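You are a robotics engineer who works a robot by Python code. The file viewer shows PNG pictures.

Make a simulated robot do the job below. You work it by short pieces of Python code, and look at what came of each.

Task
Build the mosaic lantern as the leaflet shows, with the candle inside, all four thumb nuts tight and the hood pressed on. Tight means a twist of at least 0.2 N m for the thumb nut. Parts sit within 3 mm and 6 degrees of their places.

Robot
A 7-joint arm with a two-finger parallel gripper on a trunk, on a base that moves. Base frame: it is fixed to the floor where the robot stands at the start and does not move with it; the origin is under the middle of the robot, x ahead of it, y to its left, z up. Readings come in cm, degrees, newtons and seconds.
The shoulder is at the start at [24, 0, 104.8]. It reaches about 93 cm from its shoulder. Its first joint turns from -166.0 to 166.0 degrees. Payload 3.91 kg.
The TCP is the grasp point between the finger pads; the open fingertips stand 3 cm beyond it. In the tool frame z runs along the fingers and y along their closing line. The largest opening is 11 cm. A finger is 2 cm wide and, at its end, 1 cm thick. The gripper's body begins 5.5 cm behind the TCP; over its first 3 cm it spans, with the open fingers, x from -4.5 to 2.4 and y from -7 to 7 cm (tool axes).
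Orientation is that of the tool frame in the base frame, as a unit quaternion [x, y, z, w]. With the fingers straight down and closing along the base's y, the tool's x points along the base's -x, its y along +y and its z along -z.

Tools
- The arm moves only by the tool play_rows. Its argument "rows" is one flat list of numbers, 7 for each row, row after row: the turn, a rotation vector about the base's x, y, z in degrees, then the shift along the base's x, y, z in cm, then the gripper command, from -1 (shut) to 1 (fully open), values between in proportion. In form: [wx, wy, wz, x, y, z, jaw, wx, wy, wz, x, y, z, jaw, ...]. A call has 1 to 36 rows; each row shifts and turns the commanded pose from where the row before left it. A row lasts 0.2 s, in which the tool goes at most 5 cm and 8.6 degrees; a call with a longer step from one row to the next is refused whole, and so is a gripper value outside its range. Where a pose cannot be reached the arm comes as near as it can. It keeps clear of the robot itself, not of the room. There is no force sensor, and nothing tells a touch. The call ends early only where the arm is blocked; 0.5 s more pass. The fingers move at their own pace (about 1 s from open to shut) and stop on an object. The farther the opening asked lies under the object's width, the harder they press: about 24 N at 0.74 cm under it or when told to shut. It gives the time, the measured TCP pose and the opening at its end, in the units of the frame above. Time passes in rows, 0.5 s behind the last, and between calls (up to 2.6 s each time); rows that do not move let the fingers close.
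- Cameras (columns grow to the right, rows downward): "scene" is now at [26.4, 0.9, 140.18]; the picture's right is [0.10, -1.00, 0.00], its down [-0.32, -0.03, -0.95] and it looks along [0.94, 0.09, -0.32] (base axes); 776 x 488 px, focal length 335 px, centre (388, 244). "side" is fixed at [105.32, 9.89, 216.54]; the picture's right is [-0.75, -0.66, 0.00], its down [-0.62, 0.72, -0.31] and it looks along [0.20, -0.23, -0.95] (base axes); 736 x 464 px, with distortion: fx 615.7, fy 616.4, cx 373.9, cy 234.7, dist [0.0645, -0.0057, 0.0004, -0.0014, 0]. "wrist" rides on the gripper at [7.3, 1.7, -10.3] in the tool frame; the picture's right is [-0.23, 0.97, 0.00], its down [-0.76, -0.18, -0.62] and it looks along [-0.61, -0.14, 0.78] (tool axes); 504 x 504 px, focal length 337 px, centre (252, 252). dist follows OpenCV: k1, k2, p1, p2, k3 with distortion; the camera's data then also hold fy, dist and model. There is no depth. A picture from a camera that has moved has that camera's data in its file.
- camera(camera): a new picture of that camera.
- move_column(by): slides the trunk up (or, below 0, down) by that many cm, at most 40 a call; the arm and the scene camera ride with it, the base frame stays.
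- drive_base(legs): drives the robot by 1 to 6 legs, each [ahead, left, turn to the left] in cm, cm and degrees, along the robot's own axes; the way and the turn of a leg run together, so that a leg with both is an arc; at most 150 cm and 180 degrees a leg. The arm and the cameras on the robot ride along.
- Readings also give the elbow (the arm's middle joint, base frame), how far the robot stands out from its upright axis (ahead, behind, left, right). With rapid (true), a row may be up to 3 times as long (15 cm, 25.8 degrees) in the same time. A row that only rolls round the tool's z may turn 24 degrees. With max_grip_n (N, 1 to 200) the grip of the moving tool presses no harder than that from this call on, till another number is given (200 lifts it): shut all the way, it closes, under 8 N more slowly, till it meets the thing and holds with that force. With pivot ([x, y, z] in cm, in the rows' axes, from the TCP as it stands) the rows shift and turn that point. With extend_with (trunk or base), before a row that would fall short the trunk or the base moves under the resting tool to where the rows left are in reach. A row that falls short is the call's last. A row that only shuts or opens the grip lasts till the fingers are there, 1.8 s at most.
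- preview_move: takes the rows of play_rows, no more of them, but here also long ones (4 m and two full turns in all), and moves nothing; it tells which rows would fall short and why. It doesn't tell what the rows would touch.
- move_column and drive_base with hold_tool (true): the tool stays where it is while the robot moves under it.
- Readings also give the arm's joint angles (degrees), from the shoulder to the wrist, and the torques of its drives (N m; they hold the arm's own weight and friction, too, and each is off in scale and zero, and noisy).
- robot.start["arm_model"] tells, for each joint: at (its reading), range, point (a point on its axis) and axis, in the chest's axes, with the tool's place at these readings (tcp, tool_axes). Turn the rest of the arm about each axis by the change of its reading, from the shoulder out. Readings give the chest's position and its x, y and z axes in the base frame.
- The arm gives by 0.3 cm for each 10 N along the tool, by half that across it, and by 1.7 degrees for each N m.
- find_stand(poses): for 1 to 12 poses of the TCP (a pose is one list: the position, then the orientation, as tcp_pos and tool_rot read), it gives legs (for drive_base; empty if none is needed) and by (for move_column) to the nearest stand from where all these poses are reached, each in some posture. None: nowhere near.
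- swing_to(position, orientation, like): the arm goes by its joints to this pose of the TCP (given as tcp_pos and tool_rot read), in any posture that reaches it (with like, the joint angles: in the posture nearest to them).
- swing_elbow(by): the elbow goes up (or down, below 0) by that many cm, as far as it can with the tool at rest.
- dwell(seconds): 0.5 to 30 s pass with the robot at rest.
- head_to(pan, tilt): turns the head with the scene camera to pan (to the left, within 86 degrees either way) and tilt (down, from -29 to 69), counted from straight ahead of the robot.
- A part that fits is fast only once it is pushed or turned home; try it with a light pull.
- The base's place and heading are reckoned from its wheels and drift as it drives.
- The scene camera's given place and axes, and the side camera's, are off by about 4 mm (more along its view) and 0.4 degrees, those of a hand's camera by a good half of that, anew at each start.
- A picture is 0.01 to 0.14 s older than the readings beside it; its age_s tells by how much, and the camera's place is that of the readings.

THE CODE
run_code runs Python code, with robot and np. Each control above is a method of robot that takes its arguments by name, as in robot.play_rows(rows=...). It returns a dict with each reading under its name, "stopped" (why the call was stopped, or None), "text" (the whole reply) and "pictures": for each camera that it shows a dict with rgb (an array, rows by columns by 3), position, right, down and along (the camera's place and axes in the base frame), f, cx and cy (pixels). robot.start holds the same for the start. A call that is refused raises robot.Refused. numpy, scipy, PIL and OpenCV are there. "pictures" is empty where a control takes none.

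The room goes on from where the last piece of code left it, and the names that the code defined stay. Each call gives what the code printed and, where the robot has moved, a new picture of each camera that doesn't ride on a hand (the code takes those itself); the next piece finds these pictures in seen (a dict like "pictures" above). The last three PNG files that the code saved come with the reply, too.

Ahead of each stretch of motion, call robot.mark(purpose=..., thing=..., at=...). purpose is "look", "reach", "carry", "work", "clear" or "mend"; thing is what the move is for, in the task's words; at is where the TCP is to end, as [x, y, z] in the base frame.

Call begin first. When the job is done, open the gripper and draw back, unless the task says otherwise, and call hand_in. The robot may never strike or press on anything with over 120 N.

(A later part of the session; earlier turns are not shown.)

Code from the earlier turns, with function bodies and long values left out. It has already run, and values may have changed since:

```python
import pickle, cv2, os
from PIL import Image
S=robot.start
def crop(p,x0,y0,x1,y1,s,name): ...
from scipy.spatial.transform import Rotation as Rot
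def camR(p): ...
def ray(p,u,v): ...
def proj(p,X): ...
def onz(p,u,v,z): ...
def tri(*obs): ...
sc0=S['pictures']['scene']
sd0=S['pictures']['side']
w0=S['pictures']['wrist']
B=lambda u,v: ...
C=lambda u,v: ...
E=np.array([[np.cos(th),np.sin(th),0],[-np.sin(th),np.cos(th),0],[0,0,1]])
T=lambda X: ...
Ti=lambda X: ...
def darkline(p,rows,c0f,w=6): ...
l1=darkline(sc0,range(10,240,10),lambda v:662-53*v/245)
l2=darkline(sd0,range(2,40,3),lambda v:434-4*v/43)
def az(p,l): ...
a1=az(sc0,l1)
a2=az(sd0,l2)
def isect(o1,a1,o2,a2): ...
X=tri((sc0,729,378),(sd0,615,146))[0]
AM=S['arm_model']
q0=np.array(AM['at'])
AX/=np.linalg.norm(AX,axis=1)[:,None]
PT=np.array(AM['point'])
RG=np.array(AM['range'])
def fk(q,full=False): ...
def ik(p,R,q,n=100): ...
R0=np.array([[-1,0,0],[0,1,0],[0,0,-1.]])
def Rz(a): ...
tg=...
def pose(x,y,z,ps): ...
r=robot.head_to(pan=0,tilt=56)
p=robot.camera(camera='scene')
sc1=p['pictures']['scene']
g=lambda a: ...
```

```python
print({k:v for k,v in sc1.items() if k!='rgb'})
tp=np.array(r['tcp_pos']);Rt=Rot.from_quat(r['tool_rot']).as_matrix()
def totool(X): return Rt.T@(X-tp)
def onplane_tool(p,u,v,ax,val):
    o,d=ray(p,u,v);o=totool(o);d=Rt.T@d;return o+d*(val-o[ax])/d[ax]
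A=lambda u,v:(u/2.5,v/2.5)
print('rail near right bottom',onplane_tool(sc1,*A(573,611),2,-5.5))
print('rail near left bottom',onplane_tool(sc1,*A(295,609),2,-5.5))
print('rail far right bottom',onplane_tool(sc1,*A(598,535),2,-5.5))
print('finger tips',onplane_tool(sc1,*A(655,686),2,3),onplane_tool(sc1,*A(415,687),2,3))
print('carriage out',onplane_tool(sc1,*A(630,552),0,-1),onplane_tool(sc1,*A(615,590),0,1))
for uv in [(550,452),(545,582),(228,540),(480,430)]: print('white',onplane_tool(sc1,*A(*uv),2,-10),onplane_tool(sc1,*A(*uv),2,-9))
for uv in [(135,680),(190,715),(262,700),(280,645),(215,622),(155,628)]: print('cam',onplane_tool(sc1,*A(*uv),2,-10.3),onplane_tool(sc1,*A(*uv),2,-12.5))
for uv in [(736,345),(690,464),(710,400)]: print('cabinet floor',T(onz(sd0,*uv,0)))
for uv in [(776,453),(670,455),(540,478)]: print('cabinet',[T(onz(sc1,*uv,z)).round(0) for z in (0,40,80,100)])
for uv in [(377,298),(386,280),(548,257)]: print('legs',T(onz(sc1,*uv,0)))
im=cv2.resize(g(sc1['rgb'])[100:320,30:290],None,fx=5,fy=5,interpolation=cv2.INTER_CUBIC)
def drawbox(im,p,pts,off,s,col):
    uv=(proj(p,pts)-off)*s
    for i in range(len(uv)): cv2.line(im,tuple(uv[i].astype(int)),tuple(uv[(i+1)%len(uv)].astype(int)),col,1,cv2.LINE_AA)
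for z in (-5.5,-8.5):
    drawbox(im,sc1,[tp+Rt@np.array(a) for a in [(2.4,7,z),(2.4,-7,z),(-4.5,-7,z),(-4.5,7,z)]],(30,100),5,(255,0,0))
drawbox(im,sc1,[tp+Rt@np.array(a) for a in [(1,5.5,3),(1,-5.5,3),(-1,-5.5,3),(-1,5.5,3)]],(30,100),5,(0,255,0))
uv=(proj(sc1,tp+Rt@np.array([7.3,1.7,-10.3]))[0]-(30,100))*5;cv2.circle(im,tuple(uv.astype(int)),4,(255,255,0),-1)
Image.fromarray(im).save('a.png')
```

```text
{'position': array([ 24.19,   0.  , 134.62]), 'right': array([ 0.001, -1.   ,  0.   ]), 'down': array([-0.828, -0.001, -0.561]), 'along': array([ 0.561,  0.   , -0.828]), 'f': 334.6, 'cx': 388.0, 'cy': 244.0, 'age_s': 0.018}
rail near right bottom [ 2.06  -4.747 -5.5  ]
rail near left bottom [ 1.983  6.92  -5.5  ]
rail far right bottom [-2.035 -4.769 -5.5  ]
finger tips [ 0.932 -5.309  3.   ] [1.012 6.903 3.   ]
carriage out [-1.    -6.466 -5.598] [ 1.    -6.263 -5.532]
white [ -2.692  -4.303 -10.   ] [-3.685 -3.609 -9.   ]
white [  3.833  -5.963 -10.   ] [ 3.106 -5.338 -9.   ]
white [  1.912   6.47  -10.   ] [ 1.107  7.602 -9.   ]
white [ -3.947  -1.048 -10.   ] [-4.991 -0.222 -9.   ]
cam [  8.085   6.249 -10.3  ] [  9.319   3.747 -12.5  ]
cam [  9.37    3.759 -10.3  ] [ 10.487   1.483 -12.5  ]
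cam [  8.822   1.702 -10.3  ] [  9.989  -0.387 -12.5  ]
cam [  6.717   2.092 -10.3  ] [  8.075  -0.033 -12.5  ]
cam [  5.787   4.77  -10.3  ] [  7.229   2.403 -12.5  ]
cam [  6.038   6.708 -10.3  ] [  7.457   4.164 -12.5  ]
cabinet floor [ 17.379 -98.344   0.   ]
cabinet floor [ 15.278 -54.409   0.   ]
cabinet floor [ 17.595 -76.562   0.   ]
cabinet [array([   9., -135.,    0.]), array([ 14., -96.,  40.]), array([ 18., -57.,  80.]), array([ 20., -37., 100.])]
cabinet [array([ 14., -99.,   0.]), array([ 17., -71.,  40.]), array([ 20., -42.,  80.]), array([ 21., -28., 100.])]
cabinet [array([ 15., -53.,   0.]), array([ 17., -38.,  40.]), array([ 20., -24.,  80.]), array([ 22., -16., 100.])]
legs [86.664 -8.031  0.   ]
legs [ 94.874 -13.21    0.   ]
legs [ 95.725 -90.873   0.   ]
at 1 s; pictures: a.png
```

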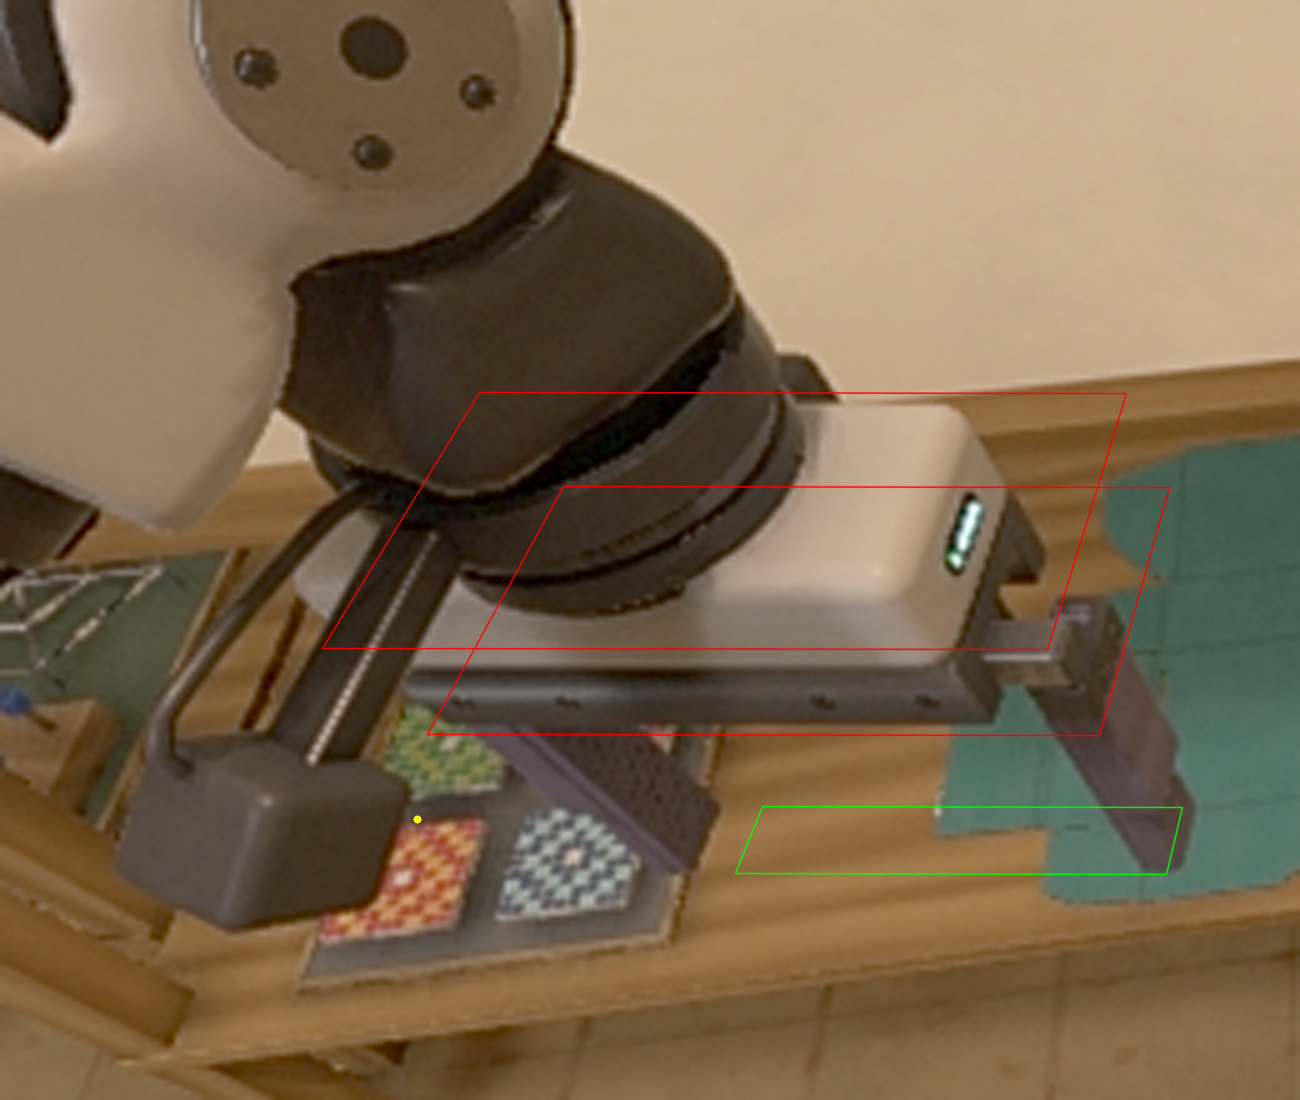

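```python
robot.mark(purpose="reach",thing="posts of the lantern",at=list(Ti([101,-16.6,112])))
r=robot.move_column(by=12)
print(r['text'])
r=robot.drive_base(legs=[[44.5,-7,8.5]])
print(r['text'])
print(T([*r['robot x, y, heading'][:2],0]))
```

```text
clock: 3.5
tcp_pos: [45.84, 21.44, 112.07]
tool_rot: [0.0, 1.0, 0.001, 0.0]
grip_width: 10.99
joint angles: [-111.3, 95.2, 62.1, 134.1, 66.1, 105.7, 152.5]
joint torques: [-0.23, 11.92, -7.2, -2.74, -0.21, 0.17, -0.17]
elbow: [13.78, 34.36, 121.52]
trunk travel left (down, up): [-68.2, 0.0]
robot x, y, heading: [-0.12, -0.08, -0.0]
stands out: [50.7, 34.0, 41.6, 34.0]
chest position: [14.09, 0.07, 116.56]
chest axes: [[1.0, 0.0, 0.0], [0.0, 1.0, 0.0], [0.0, 0.0, 1.0]]
head pan, tilt: [0.0, 55.9]
clock: 6.3
tcp_pos: [86.39, 23.95, 112.18]
tool_rot: [-0.071, 0.997, 0.0, 0.0]
grip_width: 10.99
joint angles: [-111.4, 95.3, 62.0, 134.1, 66.0, 105.8, 152.5]
joint torques: [-0.84, 11.25, -7.01, -2.4, -0.2, 0.07, -0.19]
elbow: [53.08, 32.44, 121.57]
trunk travel left (down, up): [-68.0, 0.2]
robot x, y, heading: [44.36, -3.77, 8.3]
stands out: [50.6, 34.0, 41.6, 34.0]
chest position: [57.95, -1.73, 116.5]
chest axes: [[0.9897, 0.1431, 0.0006], [-0.1431, 0.9897, 0.0], [-0.0006, -0.0001, 1.0]]
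head pan, tilt: [0.0, 55.9]
[ 43.316 -10.285   0.   ]
at 6 s; pictures: scene, side
```

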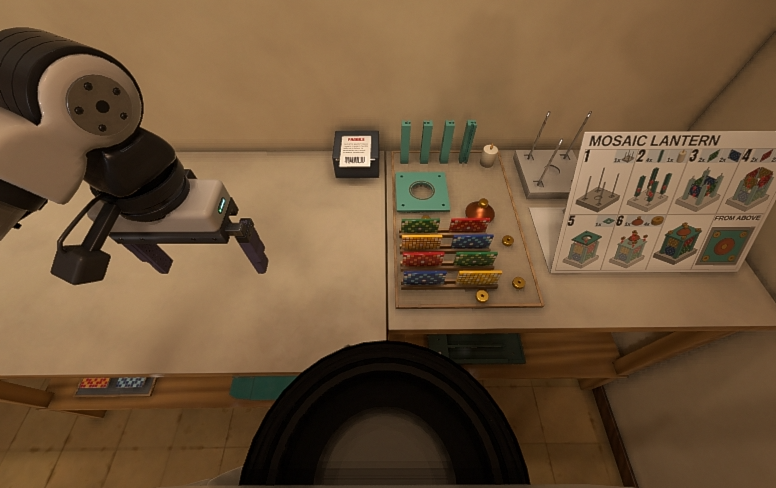

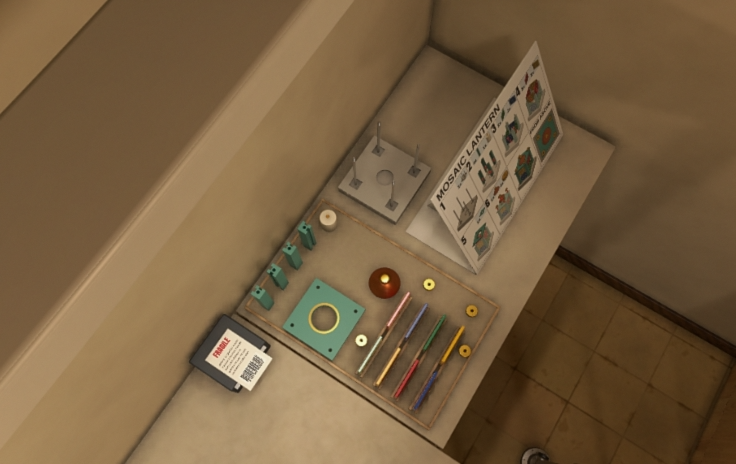

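```python
sc2=seen['scene'];sd2=seen['side']
for z in (0,10,20,30): print(z,[ (T(onz(sd2,u,v,z))-[43.3,-10.3,0]).round(1) for u,v in [(535,448),(520,458),(550,458),(480,463),(600,463)]])
crop(g(sd2['rgb']),480,410,600,464,8,'a.png')
crop(g(sc2['rgb']),545,125,776,280,6,'b.png')
crop(g(sc2['rgb']),385,100,600,315,5,'c.png')
```

```text
0 [array([ 15.7, -21.1,   0. ]), array([ 18.4, -15.7,   0. ]), array([ 10.2, -21.1,   0. ]), array([28.6, -7.3,  0. ]), array([ -4. , -28.6,   0. ])]
10 [array([ 17.9, -19.9,  10. ]), array([ 20.4, -14.8,  10. ]), array([ 12.6, -19.9,  10. ]), array([30.2, -6.7, 10. ]), array([ -0.9, -27. ,  10. ])]
20 [array([ 20. , -18.7,  20. ]), array([ 22.5, -13.9,  20. ]), array([ 15. , -18.7,  20. ]), array([31.7, -6.2, 20. ]), array([  2.2, -25.5,  20. ])]
30 [array([ 22.2, -17.6,  30. ]), array([ 24.5, -12.9,  30. ]), array([ 17.4, -17.5,  30. ]), array([33.3, -5.7, 30. ]), array([  5.2, -24. ,  30. ])]
at 6 s; pictures: a.png, b.png, c.png
```

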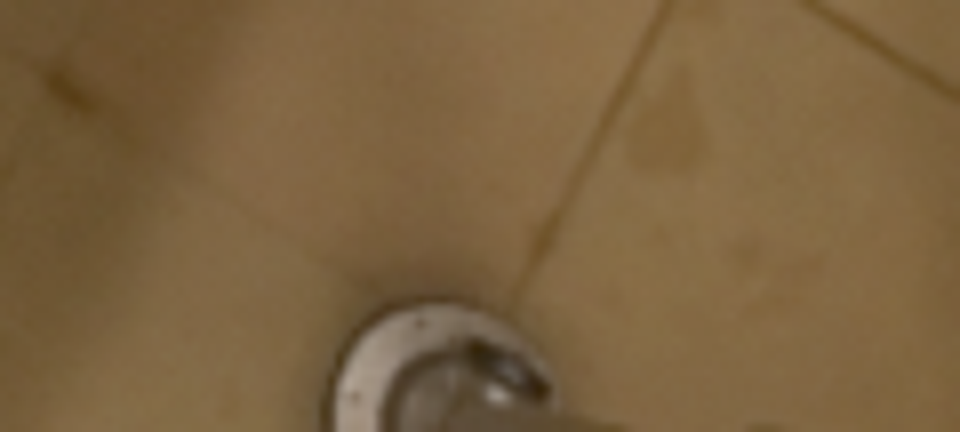

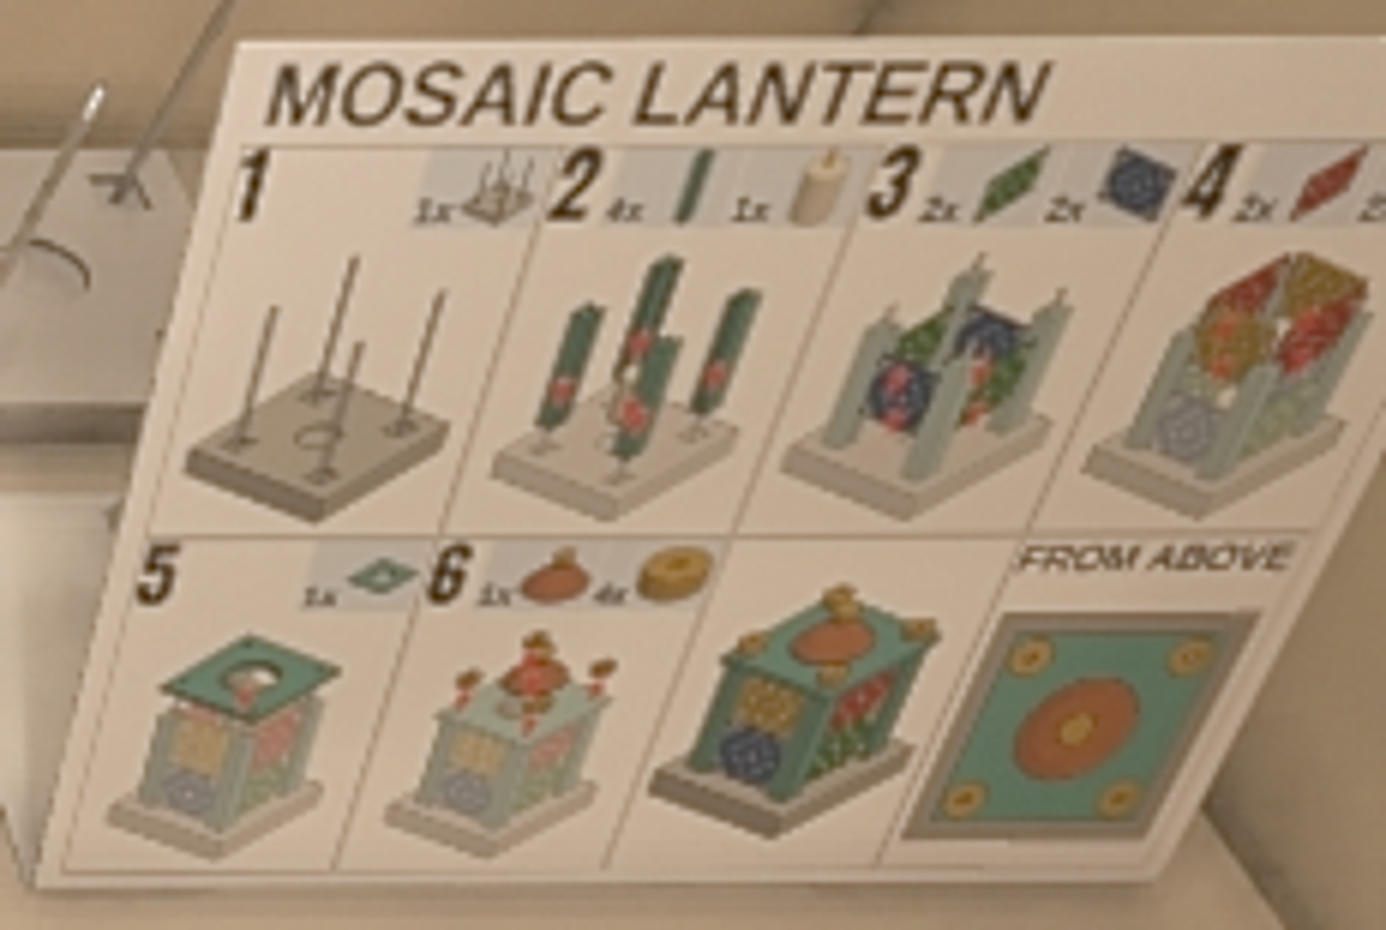

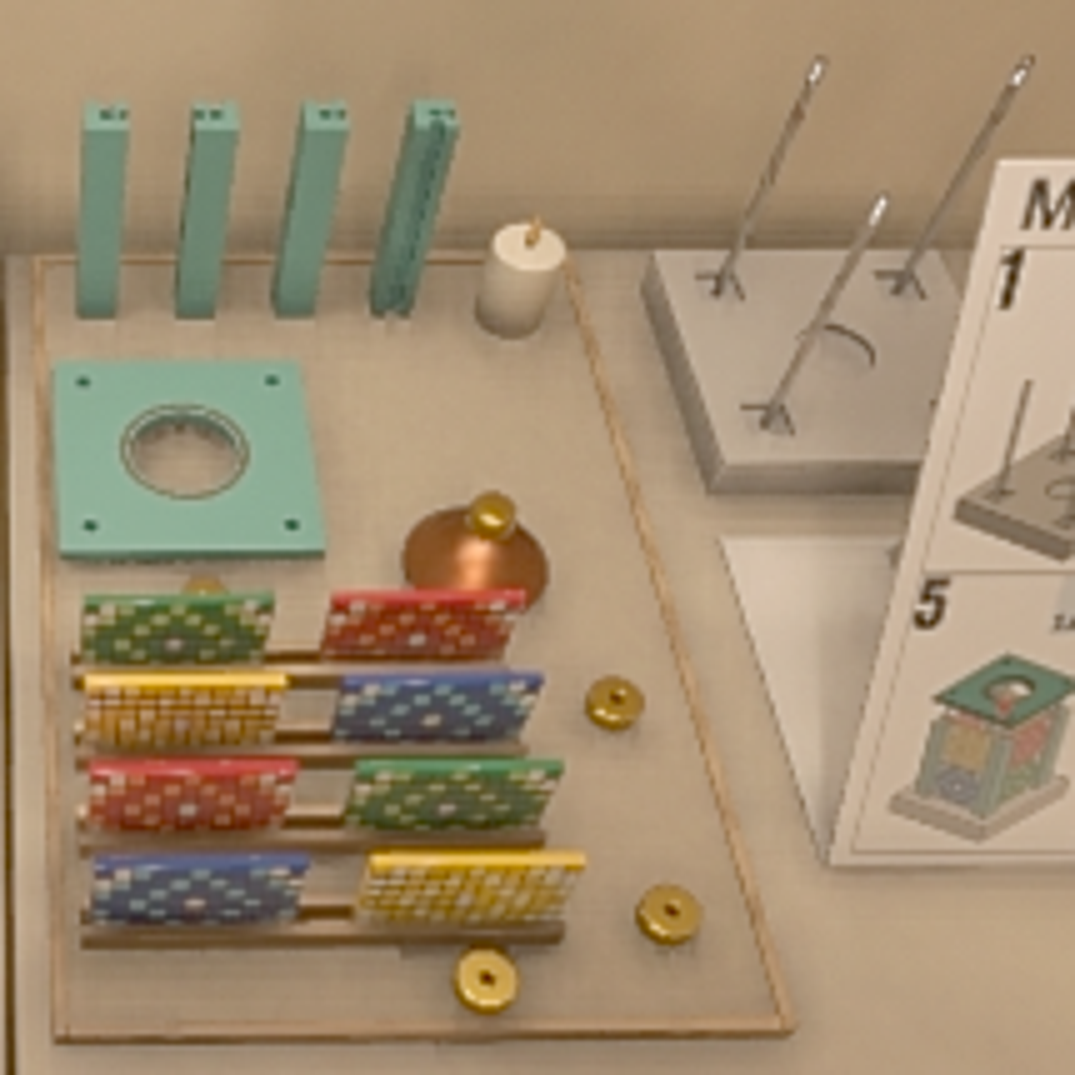

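```python
robot.mark(purpose="reach",thing="posts of the lantern",at=list(Ti([96,-4.5,112])))
r=robot.drive_base(legs=[[9.55,-25.8,12.2]])
print(r['text'])
print(T([*r['robot x, y, heading'][:2],0]),T(r['tcp_pos']))
w=robot.camera(camera='wrist')['pictures']['wrist'];print({k:v for k,v in w.items() if k!='rgb'})
crop(w,0,0,504,504,2,'a.png')
```

```text
clock: 8.8
tcp_pos: [94.53, 9.82, 112.03]
tool_rot: [-0.183, 0.983, 0.001, 0.0]
grip_width: 10.99
joint angles: [-111.4, 95.3, 62.0, 134.1, 66.0, 105.8, 152.5]
joint torques: [-0.68, 11.47, -7.01, -2.3, -0.1, 0.17, -0.15]
elbow: [60.04, 10.52, 121.55]
trunk travel left (down, up): [-68.0, 0.2]
robot x, y, heading: [59.68, -27.25, 21.4]
stands out: [50.7, 34.0, 41.5, 34.0]
chest position: [72.65, -21.73, 116.5]
chest axes: [[0.9323, 0.3617, -0.0005], [-0.3617, 0.9323, 0.001], [0.0008, -0.0007, 1.0]]
head pan, tilt: [0.0, 55.9]
[ 54.997 -35.772   0.   ] [ 94.943  -4.26  112.03 ]
{'position': array([ 86.99,   8.7 , 122.48]), 'right': array([-0.14 ,  0.99 ,  0.001]), 'down': array([0.776, 0.11 , 0.622]), 'along': array([ 0.615,  0.088, -0.783]), 'f': 337.3, 'cx': 252.0, 'cy': 252.0, 'age_s': 0.021}
at 9 s; pictures: scene, side, a.png
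```

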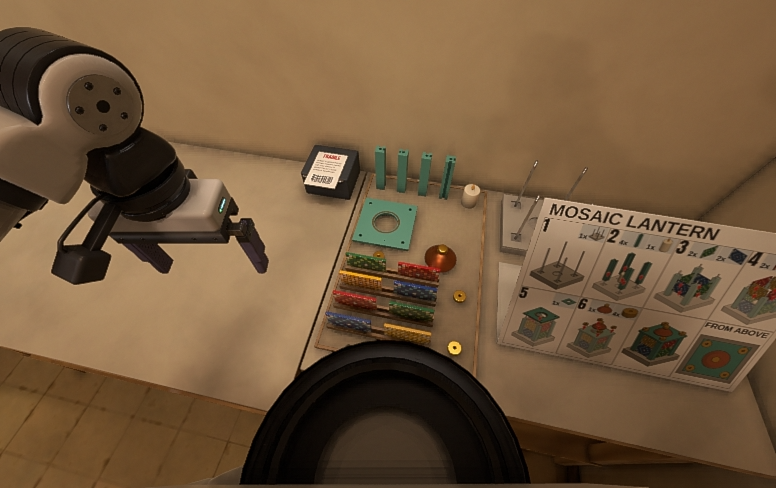

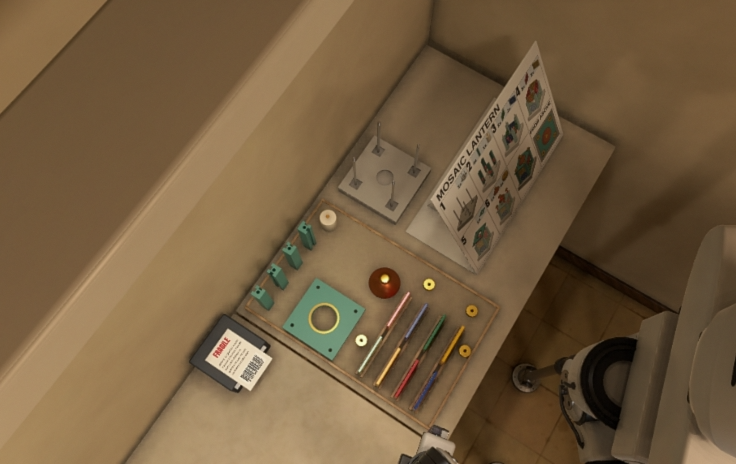

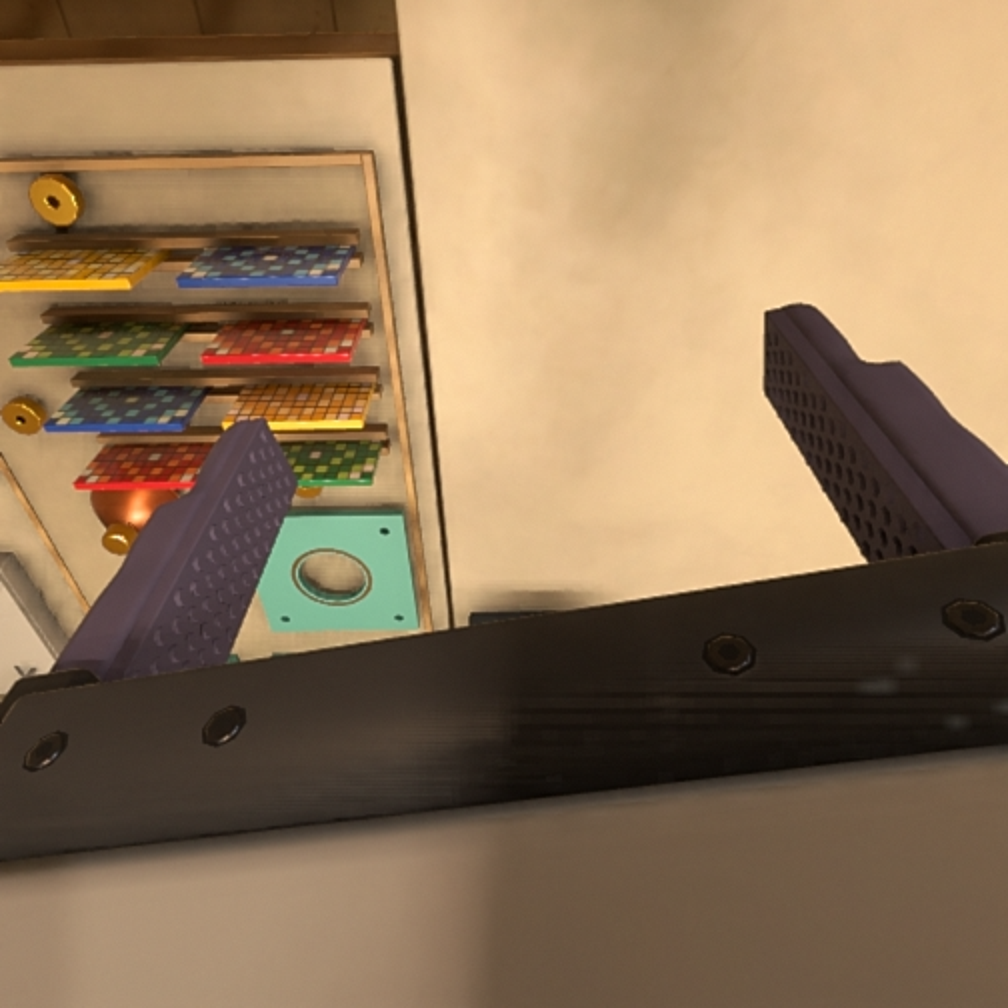

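```python
def Ry(a): return Rot.from_euler('y',a,degrees=True).as_matrix()
def Rx(a): return Rot.from_euler('x',a,degrees=True).as_matrix()
def ori(psi,tilt=0): return Rz(psi)@Ry(-tilt)@R0      # table frame
J=lambda w: float(np.clip(w/5.5-1,-1,1))
class St: pass
st=St();st.r=r;st.jaw=1.0
def meas(r=None):
    r=r or st.r
    return T(r['tcp_pos']),E@Rot.from_quat(r['tool_rot']).as_matrix()
st.p,st.R=meas()
def eul(R):
    a=Rot.from_matrix(R@R0.T).as_euler('ZYX',degrees=True);return np.array([a[0],-a[1],a[2]])
LOG=[]
def report(r):
    p,R=meas(r)
    print('t %.1f'%r['clock'],'tcp',p.round(2),'eul',eul(R).round(2),'err',(p-st.p).round(2),np.degrees(Rot.from_matrix(R@st.R.T).as_rotvec()).round(2),'w',r['grip_width'],'stop',r['stopped'])
    print('    q',r['joint angles'],'tq',r['joint torques'],'elb',T(r['elbow']).round(1),'chest z',r['chest position'][2])
def plan(wps,smooth=2):
    """wps: list of dict(p,R,jaw,v (cm/s),w (deg/s),hold (s)); returns sampled poses per 0.2 s row"""
    P=[st.p];Rs=[st.R];Jw=[st.jaw];ts=[0.]
    for w in wps:
        p=np.array(w.get('p',P[-1]),float);R=w.get('R',Rs[-1]);j=w.get('jaw',Jw[-1])
        ang=np.degrees(Rot.from_matrix(R@Rs[-1].T).magnitude())
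        d=max(np.linalg.norm(p-P[-1])/w.get('v',18),ang/w.get('w',40),w.get('hold',0),1e-3)
        P.append(p);Rs.append(R);Jw.append(j);ts.append(ts[-1]+d)
    from scipy.spatial.transform import Slerp
    n=max(1,int(np.ceil(ts[-1]/0.2-1e-6)));tt=np.linspace(0,ts[-1],n+1);P=np.array(P)
    pp=np.c_[[np.interp(tt,ts,P[:,i]) for i in range(3)]].T
    RR=Slerp(ts,Rot.from_matrix(np.array(Rs)))(np.clip(tt,0,ts[-1]));jj=np.interp(tt,ts,Jw)
    dp=np.diff(pp,axis=0);dr=(RR[1:]*RR[:-1].inv()).as_rotvec();jj=jj[1:]
    if smooth>1:
        k=np.ones(smooth)/smooth
        dp=np.array([np.convolve(dp[:,i],k) for i in range(3)]).T;dr=np.array([np.convolve(dr[:,i],k) for i in range(3)]).T
        jj=np.r_[jj,[jj[-1]]*(smooth-1)]
    Rc=st.R
    for a in dr: Rc=Rot.from_rotvec(a).as_matrix()@Rc
    res=Rot.from_matrix(Rs[-1]@Rc.T).as_rotvec();dr[-1]=(Rot.from_rotvec(res)*Rot.from_rotvec(dr[-1])).as_rotvec()
    rows=np.c_[np.degrees(dr)@E,dp@E,jj]
    return rows,P[-1],Rs[-1],Jw[-1]
def go(*wps,smooth=2,quiet=False,**kw):
    rows,p,R,j=plan(wps,smooth)
    for i in range(0,len(rows),36):
        r=robot.play_rows(rows=[float(x) for x in rows[i:i+36].ravel()],**kw)
        st.r=r
        if r['stopped']: break
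    st.p,st.R,st.jaw=p,R,j
    LOG.append((p.copy(),R.copy(),{k:v for k,v in r.items() if k!='pictures'}))
    if not quiet or r['stopped']: report(r)
    if r['stopped']:
        print(r['text']);st.p,st.R=meas();raise RuntimeError('stopped')
    return r
def prev(*wps,smooth=2):
    rows,*_=plan(wps,smooth);print(len(rows),robot.preview_move(rows=[float(x) for x in rows[:36].ravel()])['text'])
def tcam(p):
    q=dict(p)
    for k in ('position','right','down','along'): q[k]=T(p[k])
    return q
V={}
def look(name,cam='wrist',n=1):
    ps=[robot.camera(camera=cam)['pictures'][cam] for i in range(n)]
    p=tcam(ps[-1]);p['rgb']=np.mean([a['rgb'] for a in ps],0).round().astype(np.uint8)
    p['tp'],p['tR']=meas();p['w']=st.r['grip_width'];p['cmd']=(st.p.copy(),st.R.copy());V[name]=p;return p
def show(p,name='a.png',s=2,box=None,gam=1.0):
    a=p['rgb'] if isinstance(p,dict) else p
    a=(255*(a/255.)**gam).astype(np.uint8)
    crop(a,*(box or (0,0,a.shape[1],a.shape[0])),s,name)
def mark(purpose,thing,at): robot.mark(purpose=purpose,thing=thing,at=[round(float(x),1) for x in Ti(at)])
look('v0');look('s3','scene')
mark('reach','post',[140.4,-32.8,92])
go(dict(p=[120,-22,108],R=ori(0),jaw=J(7)))
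show(look('v1'),'a.png')
go(dict(p=[133,-31,103],jaw=J(4.2),v=14))
show(look('v2'),'b.png')
```

```text
t 11.3 tcp [119.86 -21.48 107.94] eul [-0.01  0.11 -0.12] err [-0.14  0.52 -0.06] [-0.12 -0.11 -0.01] w 7.01 stop None
    q [-59.7, 107.3, 81.7, 116.2, 70.9, 89.4, 135.0] tq [-1.19, 12.59, -8.71, -1.53, -0.13, -0.01, -0.25] elb [ 91.9   1.9 127.6] chest z 116.41
t 13.1 tcp [132.77 -30.84 102.79] eul [-0.01 -0.11  0.01] err [-0.23  0.16 -0.21] [ 0.01  0.11 -0.01] w 4.21 stop None
    q [-32.8, 103.0, 92.4, 92.3, 77.1, 87.2, 133.7] tq [-1.13, 16.82, -9.64, -0.58, -0.11, 0.05, -0.25] elb [105.4  -6.9 124.4] chest z 116.42
at 13 s; pictures: scene, side, a.png, b.png
```

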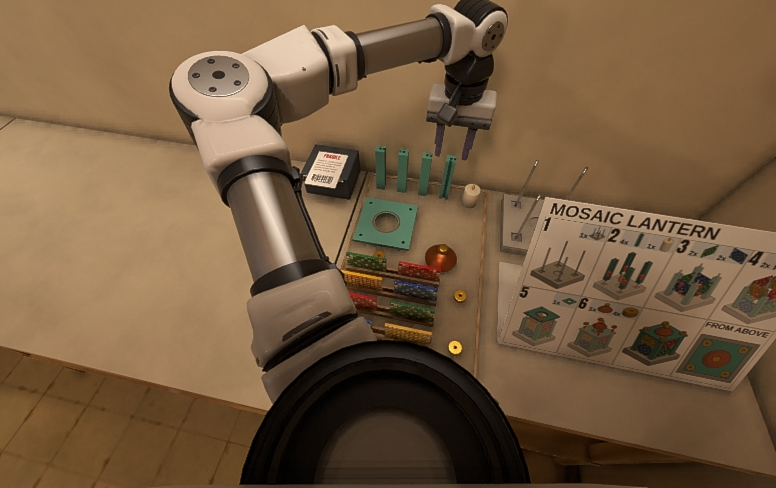

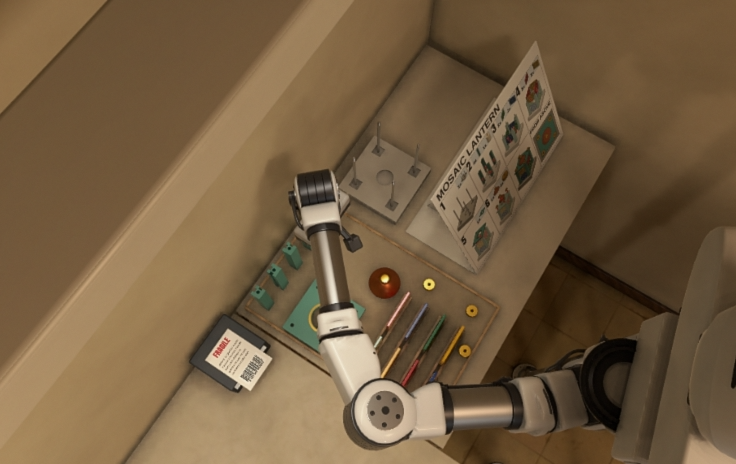

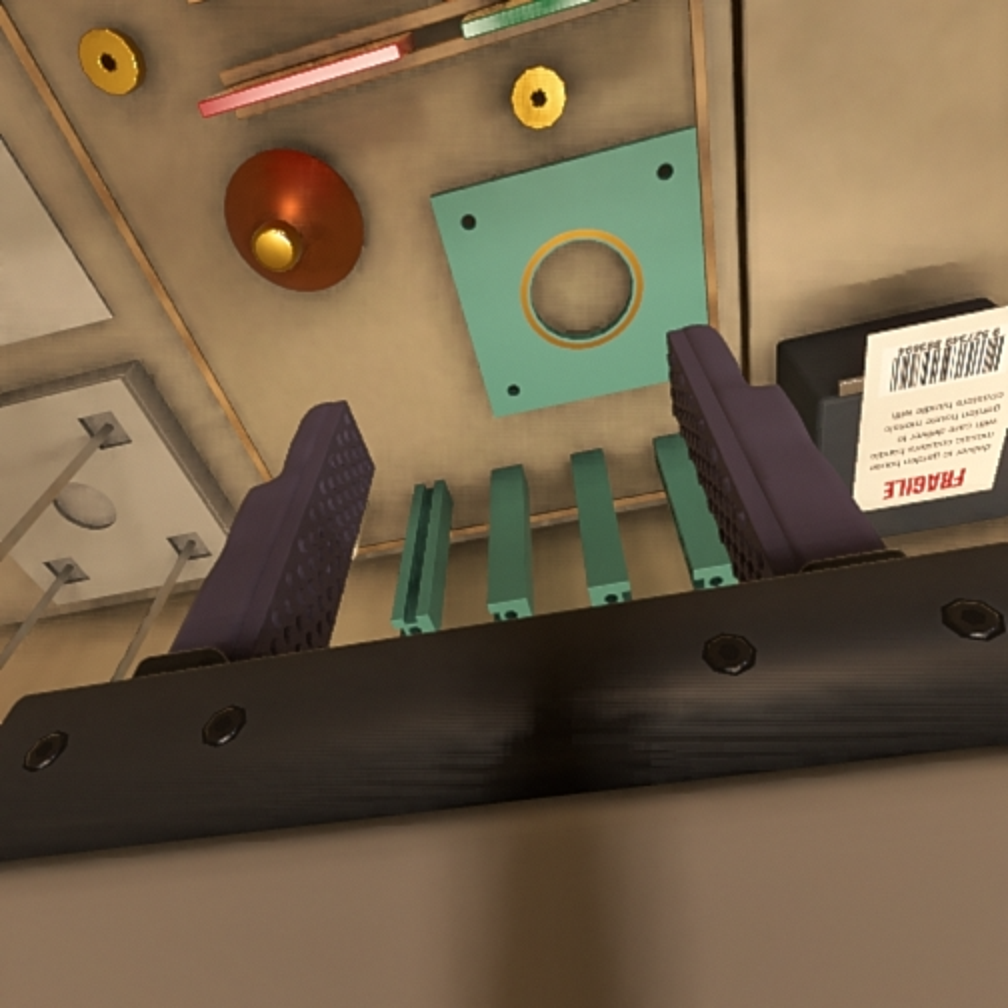

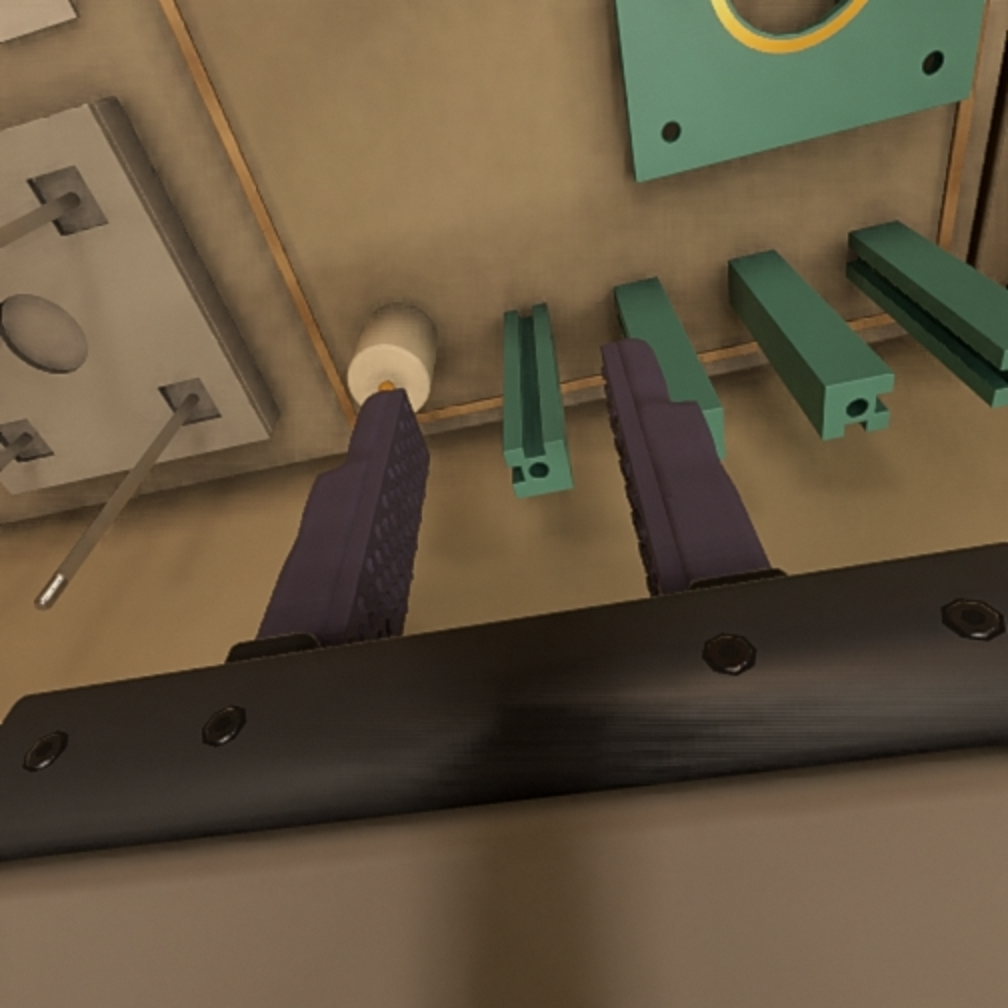

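```python
for n in ('v0','v1','v2'):
    p=V[n];print(n,p['tR'].T@(p['position']-p['tp']),(p['tR'].T@camR(p).T).T.ravel().round(4))
Rt0=Rot.from_quat(S['tool_rot']).as_matrix();print(Rt0.T@(w0['position']-np.array(S['tcp_pos'])),(Rt0.T@camR(w0).T).T.ravel().round(4))
for i in range(3):
    a=robot.camera(camera='wrist');p=tcam(a['pictures']['wrist']);print(p['position'],p['along'],p['right'],p['age_s'],np.abs(p['rgb'].astype(float)-V['v2']['rgb']).mean())
print(a.keys())
print(V['v2']['position'])
show(V['v2'],'a.png',6,(160,140,360,340),0.6)
show(V['v1'],'b.png',4,(110,140,400,340),0.6)
show(V['v0'],'c.png',2.5,(0,130,504,400),0.6)
```

```text
v0 [  7.434   1.689 -10.449] [-0.226  0.974  0.002 -0.763 -0.176 -0.622 -0.605 -0.141  0.783]
v1 [  7.485   1.796 -10.318] [-0.227  0.974  0.001 -0.761 -0.177 -0.624 -0.607 -0.142  0.782]
v2 [  7.534   1.689 -10.385] [-0.227  0.974  0.001 -0.761 -0.177 -0.625 -0.608 -0.142  0.781]
[  7.51    1.681 -10.427] [-0.227  0.974  0.002 -0.762 -0.176 -0.623 -0.607 -0.143  0.782]
[125.257 -29.154 113.19 ] [ 0.607 -0.142 -0.782] [ 0.227  0.974 -0.001] 0.037 6.266865079365079
[125.257 -29.154 113.19 ] [ 0.607 -0.142 -0.782] [ 0.227  0.974 -0.001] 0.037 14.583107625766356
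[125.257 -29.154 113.19 ] [ 0.607 -0.142 -0.782] [ 0.227  0.974 -0.001] 0.037 15.368856030066347
dict_keys(['stopped', 'text', 'taken', 'pictures'])
[125.257 -29.154 113.19 ]
at 13 s; pictures: a.png, b.png, c.png
```

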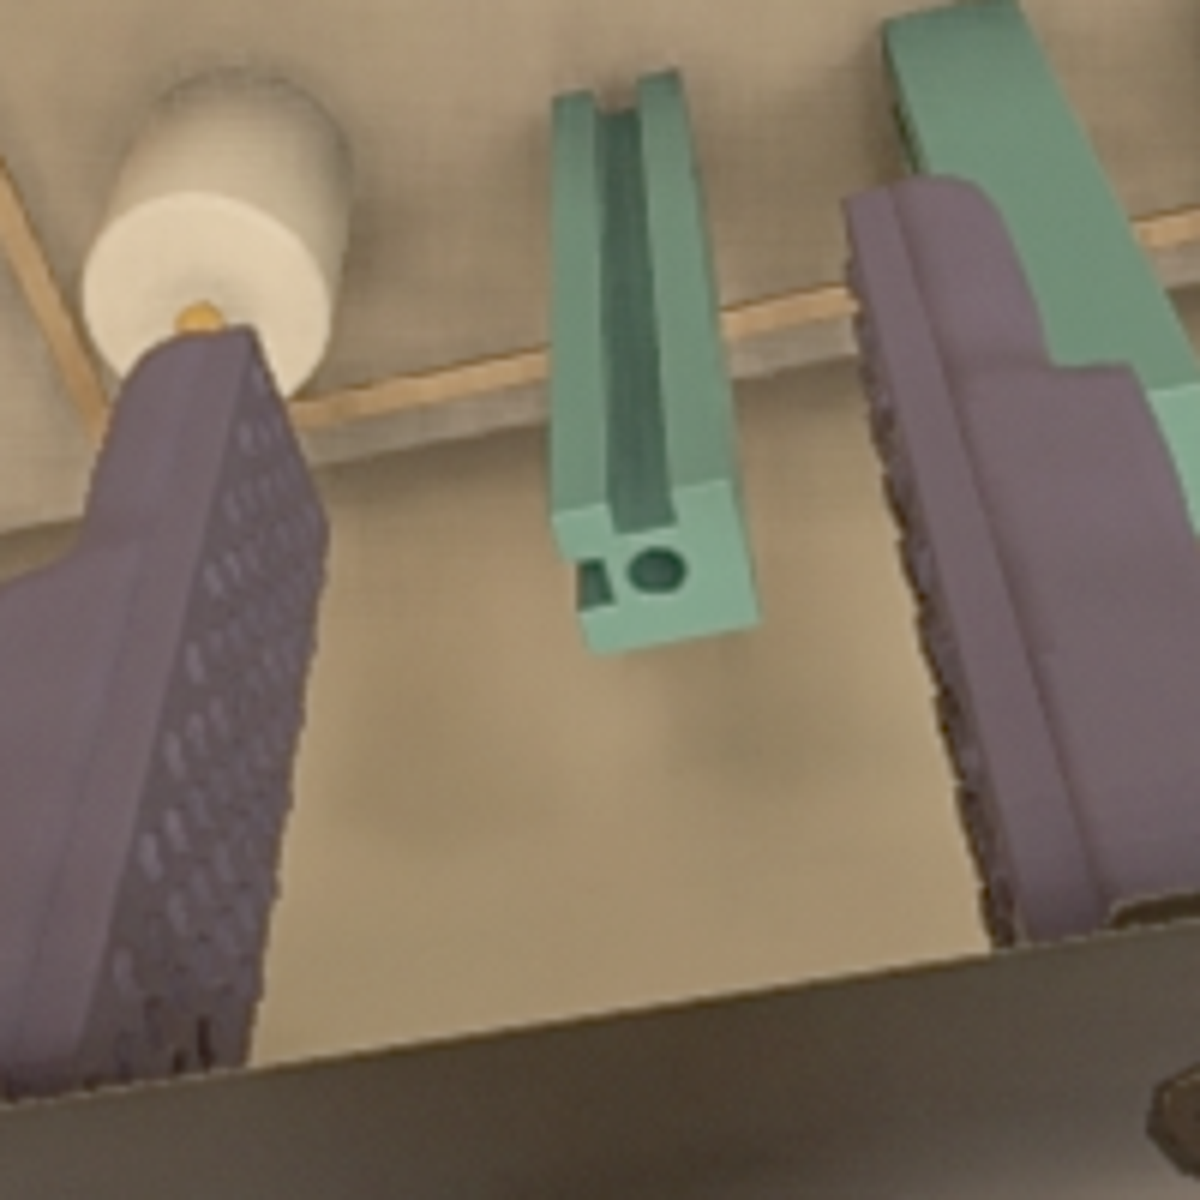

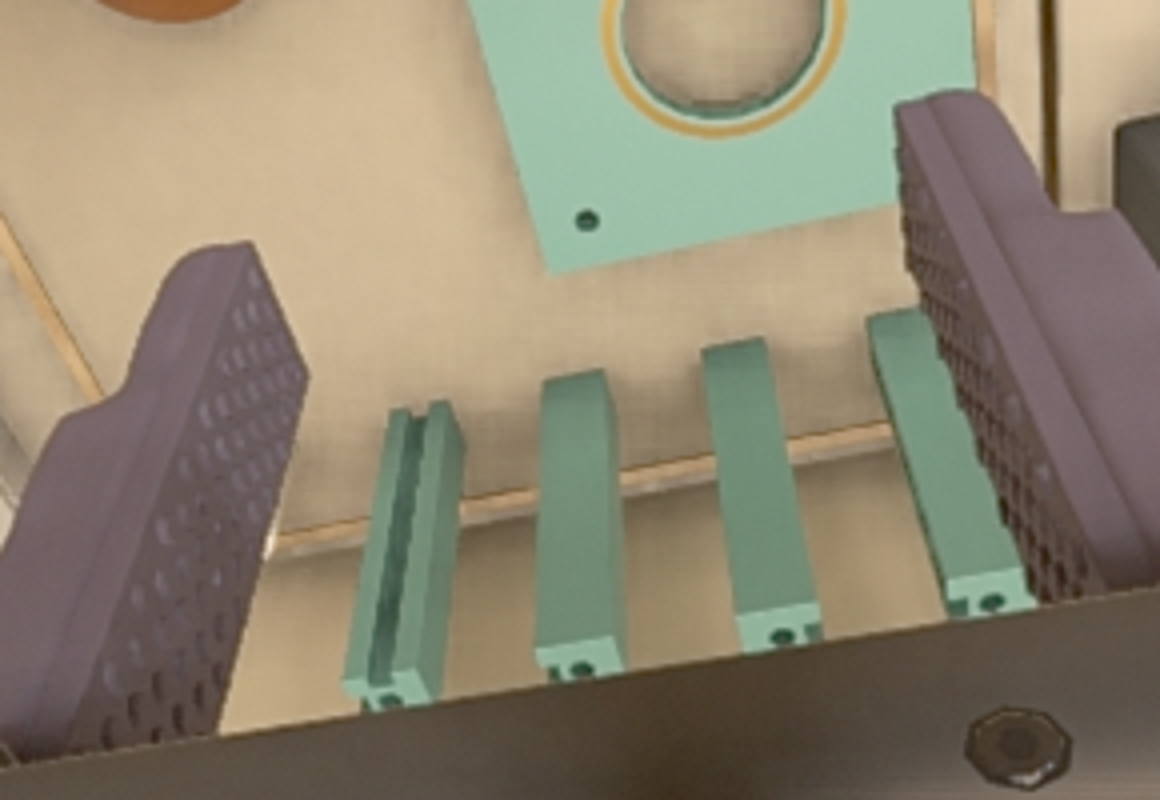

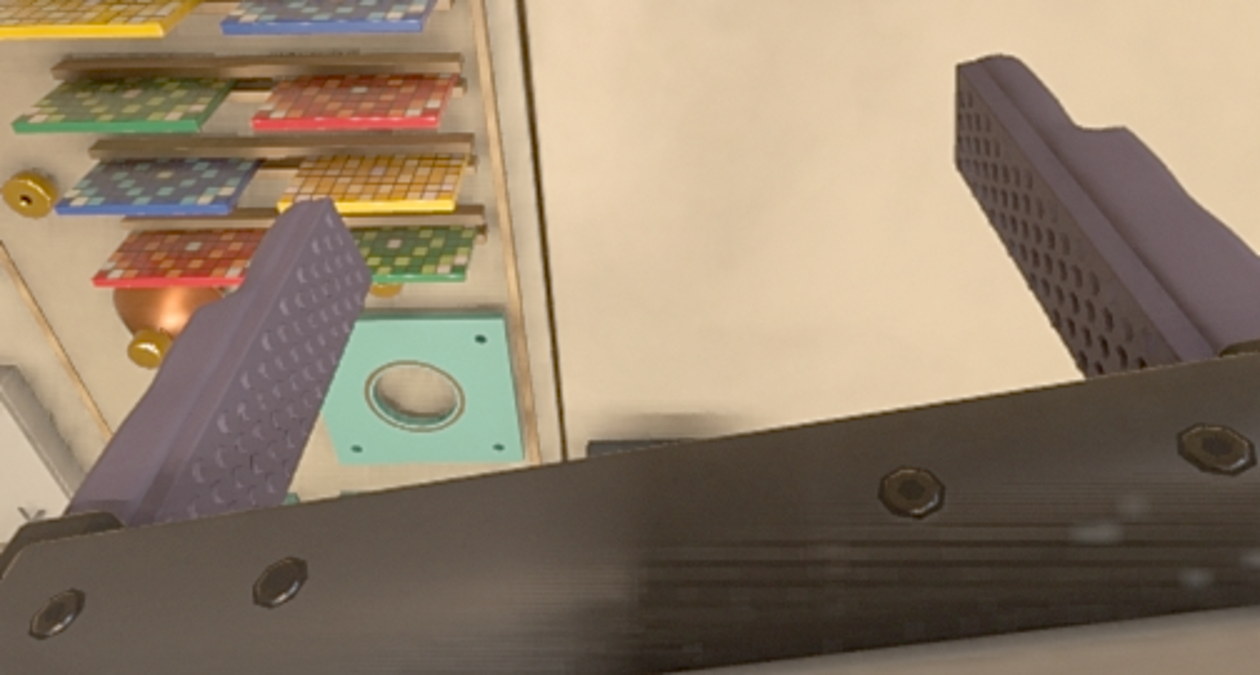

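```python
from scipy.optimize import least_squares
Mp=np.mean([V[n]['tR'].T@(V[n]['position']-V[n]['tp']) for n in ('v0','v1','v2')]+[Rt0.T@(w0['position']-np.array(S['tcp_pos']))],0)
MR=Rot.from_matrix([(V[n]['tR'].T@camR(V[n]).T) for n in ('v0','v1','v2')]+[Rt0.T@camR(w0).T]).mean().as_matrix() # columns right,down,along in tool
print(Mp,MR.T)
FO=[(1,-4.21/2,201.7,194.5),(-1,-4.21/2,214.8,227.5),(1,4.21/2,300.5,173.3),(1,-3.505,172.25,200.25),(-1,-3.505,187.25,234),(1,3.505,333.75,166),(1,-5.495,131.6,209.2),(-1,-5.495,148,239.6),(1,5.495,382.8,156.4),(-1,5.495,382,194.8)]
FO=np.array(FO)
def mk(pos,Rm,f=337.3): return dict(position=pos,right=Rm[:,0],down=Rm[:,1],along=Rm[:,2],f=f,cx=252.,cy=252.)
for pos in (Mp,np.array([7.3,1.7,-10.3])):
    print((proj(mk(pos,MR),np.c_[FO[:,:2],[3]*len(FO)])-FO[:,2:]).T)
def res(x):
    c=mk(Mp+x[:3],Rot.from_rotvec(np.radians(x[3:6])).as_matrix()@MR)
    return np.r_[(proj(c,np.c_[FO[:,0]*x[6],FO[:,1],[3]*len(FO)])-FO[:,2:]).ravel()/0.5,x[:3]/0.25,x[3:6]/0.25,(x[6]-1)/0.05]
s=least_squares(res,[0,0,0,0,0,0,1]);print(s.x,s.fun)
```

```text
[  7.491   1.714 -10.395] [[-0.227  0.974  0.001]
 [-0.762 -0.176 -0.623]
 [-0.607 -0.142  0.782]]
[[-0.043  0.087 -4.608 -0.281 -0.01  -4.755 -0.513  1.079 -5.118 -4.301]
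 [-4.112 -0.706 -2.925 -3.557 -1.811 -2.655 -3.824  0.035 -3.395  0.225]]
[[-1.383 -0.992 -4.729 -1.983 -1.403 -4.423 -2.697 -0.735 -4.097 -3.363]
 [-6.938 -2.88  -6.142 -6.265 -3.895 -6.014 -6.373 -1.926 -6.968 -2.516]]
[-0.077 -0.106  0.364  0.002 -0.053 -0.008  0.909] [ 2.642 -1.238  0.909  0.095 -2.433  0.625  0.954  0.019 -0.693 -1.87  -1.23   0.969 -1.127 -0.324 -0.4    2.152  0.32  -0.813  1.124  0.369 -0.308
 -0.426  1.454  0.007 -0.213 -0.031 -1.826]
at 13 s; pictures: none, as the robot has not moved
```

```python
from scipy.ndimage import map_coordinates,gaussian_filter
MC=np.array([-0.077,-0.106,0.2,0,0,0.])   # mount correction
def toolpose(p):
    # mean of the two noisy readings of the tool pose (reply and picture)
    Rc=camR(p).T@MR.T;Rc=Rot.from_matrix(Rc).as_matrix();pc=p['position']-Rc@Mp
    if np.linalg.norm(pc-p['tp'])>0.3: return pc,Rc
    return (pc+p['tp'])/2,Rot.from_matrix([Rc,p['tR']]).mean().as_matrix()
def cam(n,mc=None,d=np.zeros(6)):
    p=V[n];mc=MC if mc is None else mc
    if 'pose' not in p: p['pose']=toolpose(p)
    t,R=p['pose'];t=t+d[:3];R=Rot.from_rotvec(np.radians(d[3:])).as_matrix()@R
    c=mk(t+R@(Mp+mc[:3]),R@Rot.from_rotvec(np.radians(mc[3:6])).as_matrix()@MR);c['t']=t;c['R']=R;return c
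def toolcam(mc=None):
    mc=MC if mc is None else mc
    return mk(Mp+mc[:3],Rot.from_rotvec(np.radians(mc[3:6])).as_matrix()@MR)
def px(n,u,v,z,s=2): return onz(cam(n),u/s,v/s,z)
def tr(*obs,s=2): return tri(*[(cam(n),u/s,v/s) for n,u,v in obs])
print('post4 hole',tr(('v2',(160+657/6)*2,(140+571/6)*2),('v1',(110+391/4)*2,(140+701/4)*2)))
print('post4 top',tr(('v2',(160+553/6)*2,(140+517/6)*2),('v1',(110+343/4)*2,(140+681/4)*2)),tr(('v2',(160+728/6)*2,(140+479/6)*2),('v1',(110+413/4)*2,(140+668/4)*2)))
print('post4 bot',tr(('v2',(160+554/6)*2,(140+97/6)*2),('v1',(110+391/4)*2,(140+409/4)*2)),tr(('v2',(160+679/6)*2,(140+69/6)*2),('v1',(110+447/4)*2,(140+401/4)*2)))
print('post2 hole',tr(('v2',857,407),('v1',611,598)))
print('roof hole',tr(('v2',671,131),('v1',513,390),('v0',286,619)),tr(('v2',933,62),('v0',399,618)),tr(('v1',665,171),('v0',384,531)))
print('base corner',tr(('v2',88,104),('v1',117,374)),'rodfoot',tr(('v2',72,201),('v1',108,430)),tr(('v2',193,400),('v1',190,547)))
for u,v in [(10,523),(250,468),(480,423)]: print('wall line',px('v2',u,v,80))
s3=V['s3']
show(V['v2'],'a.png',4,(0,30,200,320),0.6)
```

```text
post4 hole (array([139.474, -31.248,  93.21 ]), [0.03, 0.03])
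post4 top (array([138.457, -32.302,  93.156]), [0.02, 0.02]) (array([138.306, -30.211,  93.258]), [0.01, 0.01])
post4 bot (array([138.469, -32.294,  80.74 ]), [0.02, 0.02]) (array([138.288, -30.178,  81.158]), [0.01, 0.01])
post2 hole (array([139.343, -20.315,  93.18 ]), [0.02, 0.02])
roof hole (array([131.973, -23.864,  82.184]), [0.04, 0.05, 0.06]) (array([131.861, -13.895,  82.218]), [0.04, 0.04]) (array([121.921, -14.019,  82.122]), [0.01, 0.01])
base corner (array([125.697, -46.404,  82.195]), [0.08, 0.08]) rodfoot (array([128.708, -48.716,  82.899]), [0.0, 0.0]) (array([138.244, -48.237,  83.489]), [0.03, 0.03])
wall line [145.275 -66.404  80.   ]
wall line [144.775 -49.465  80.   ]
wall line [144.844 -35.241  80.   ]
at 13 s; pictures: a.png
```

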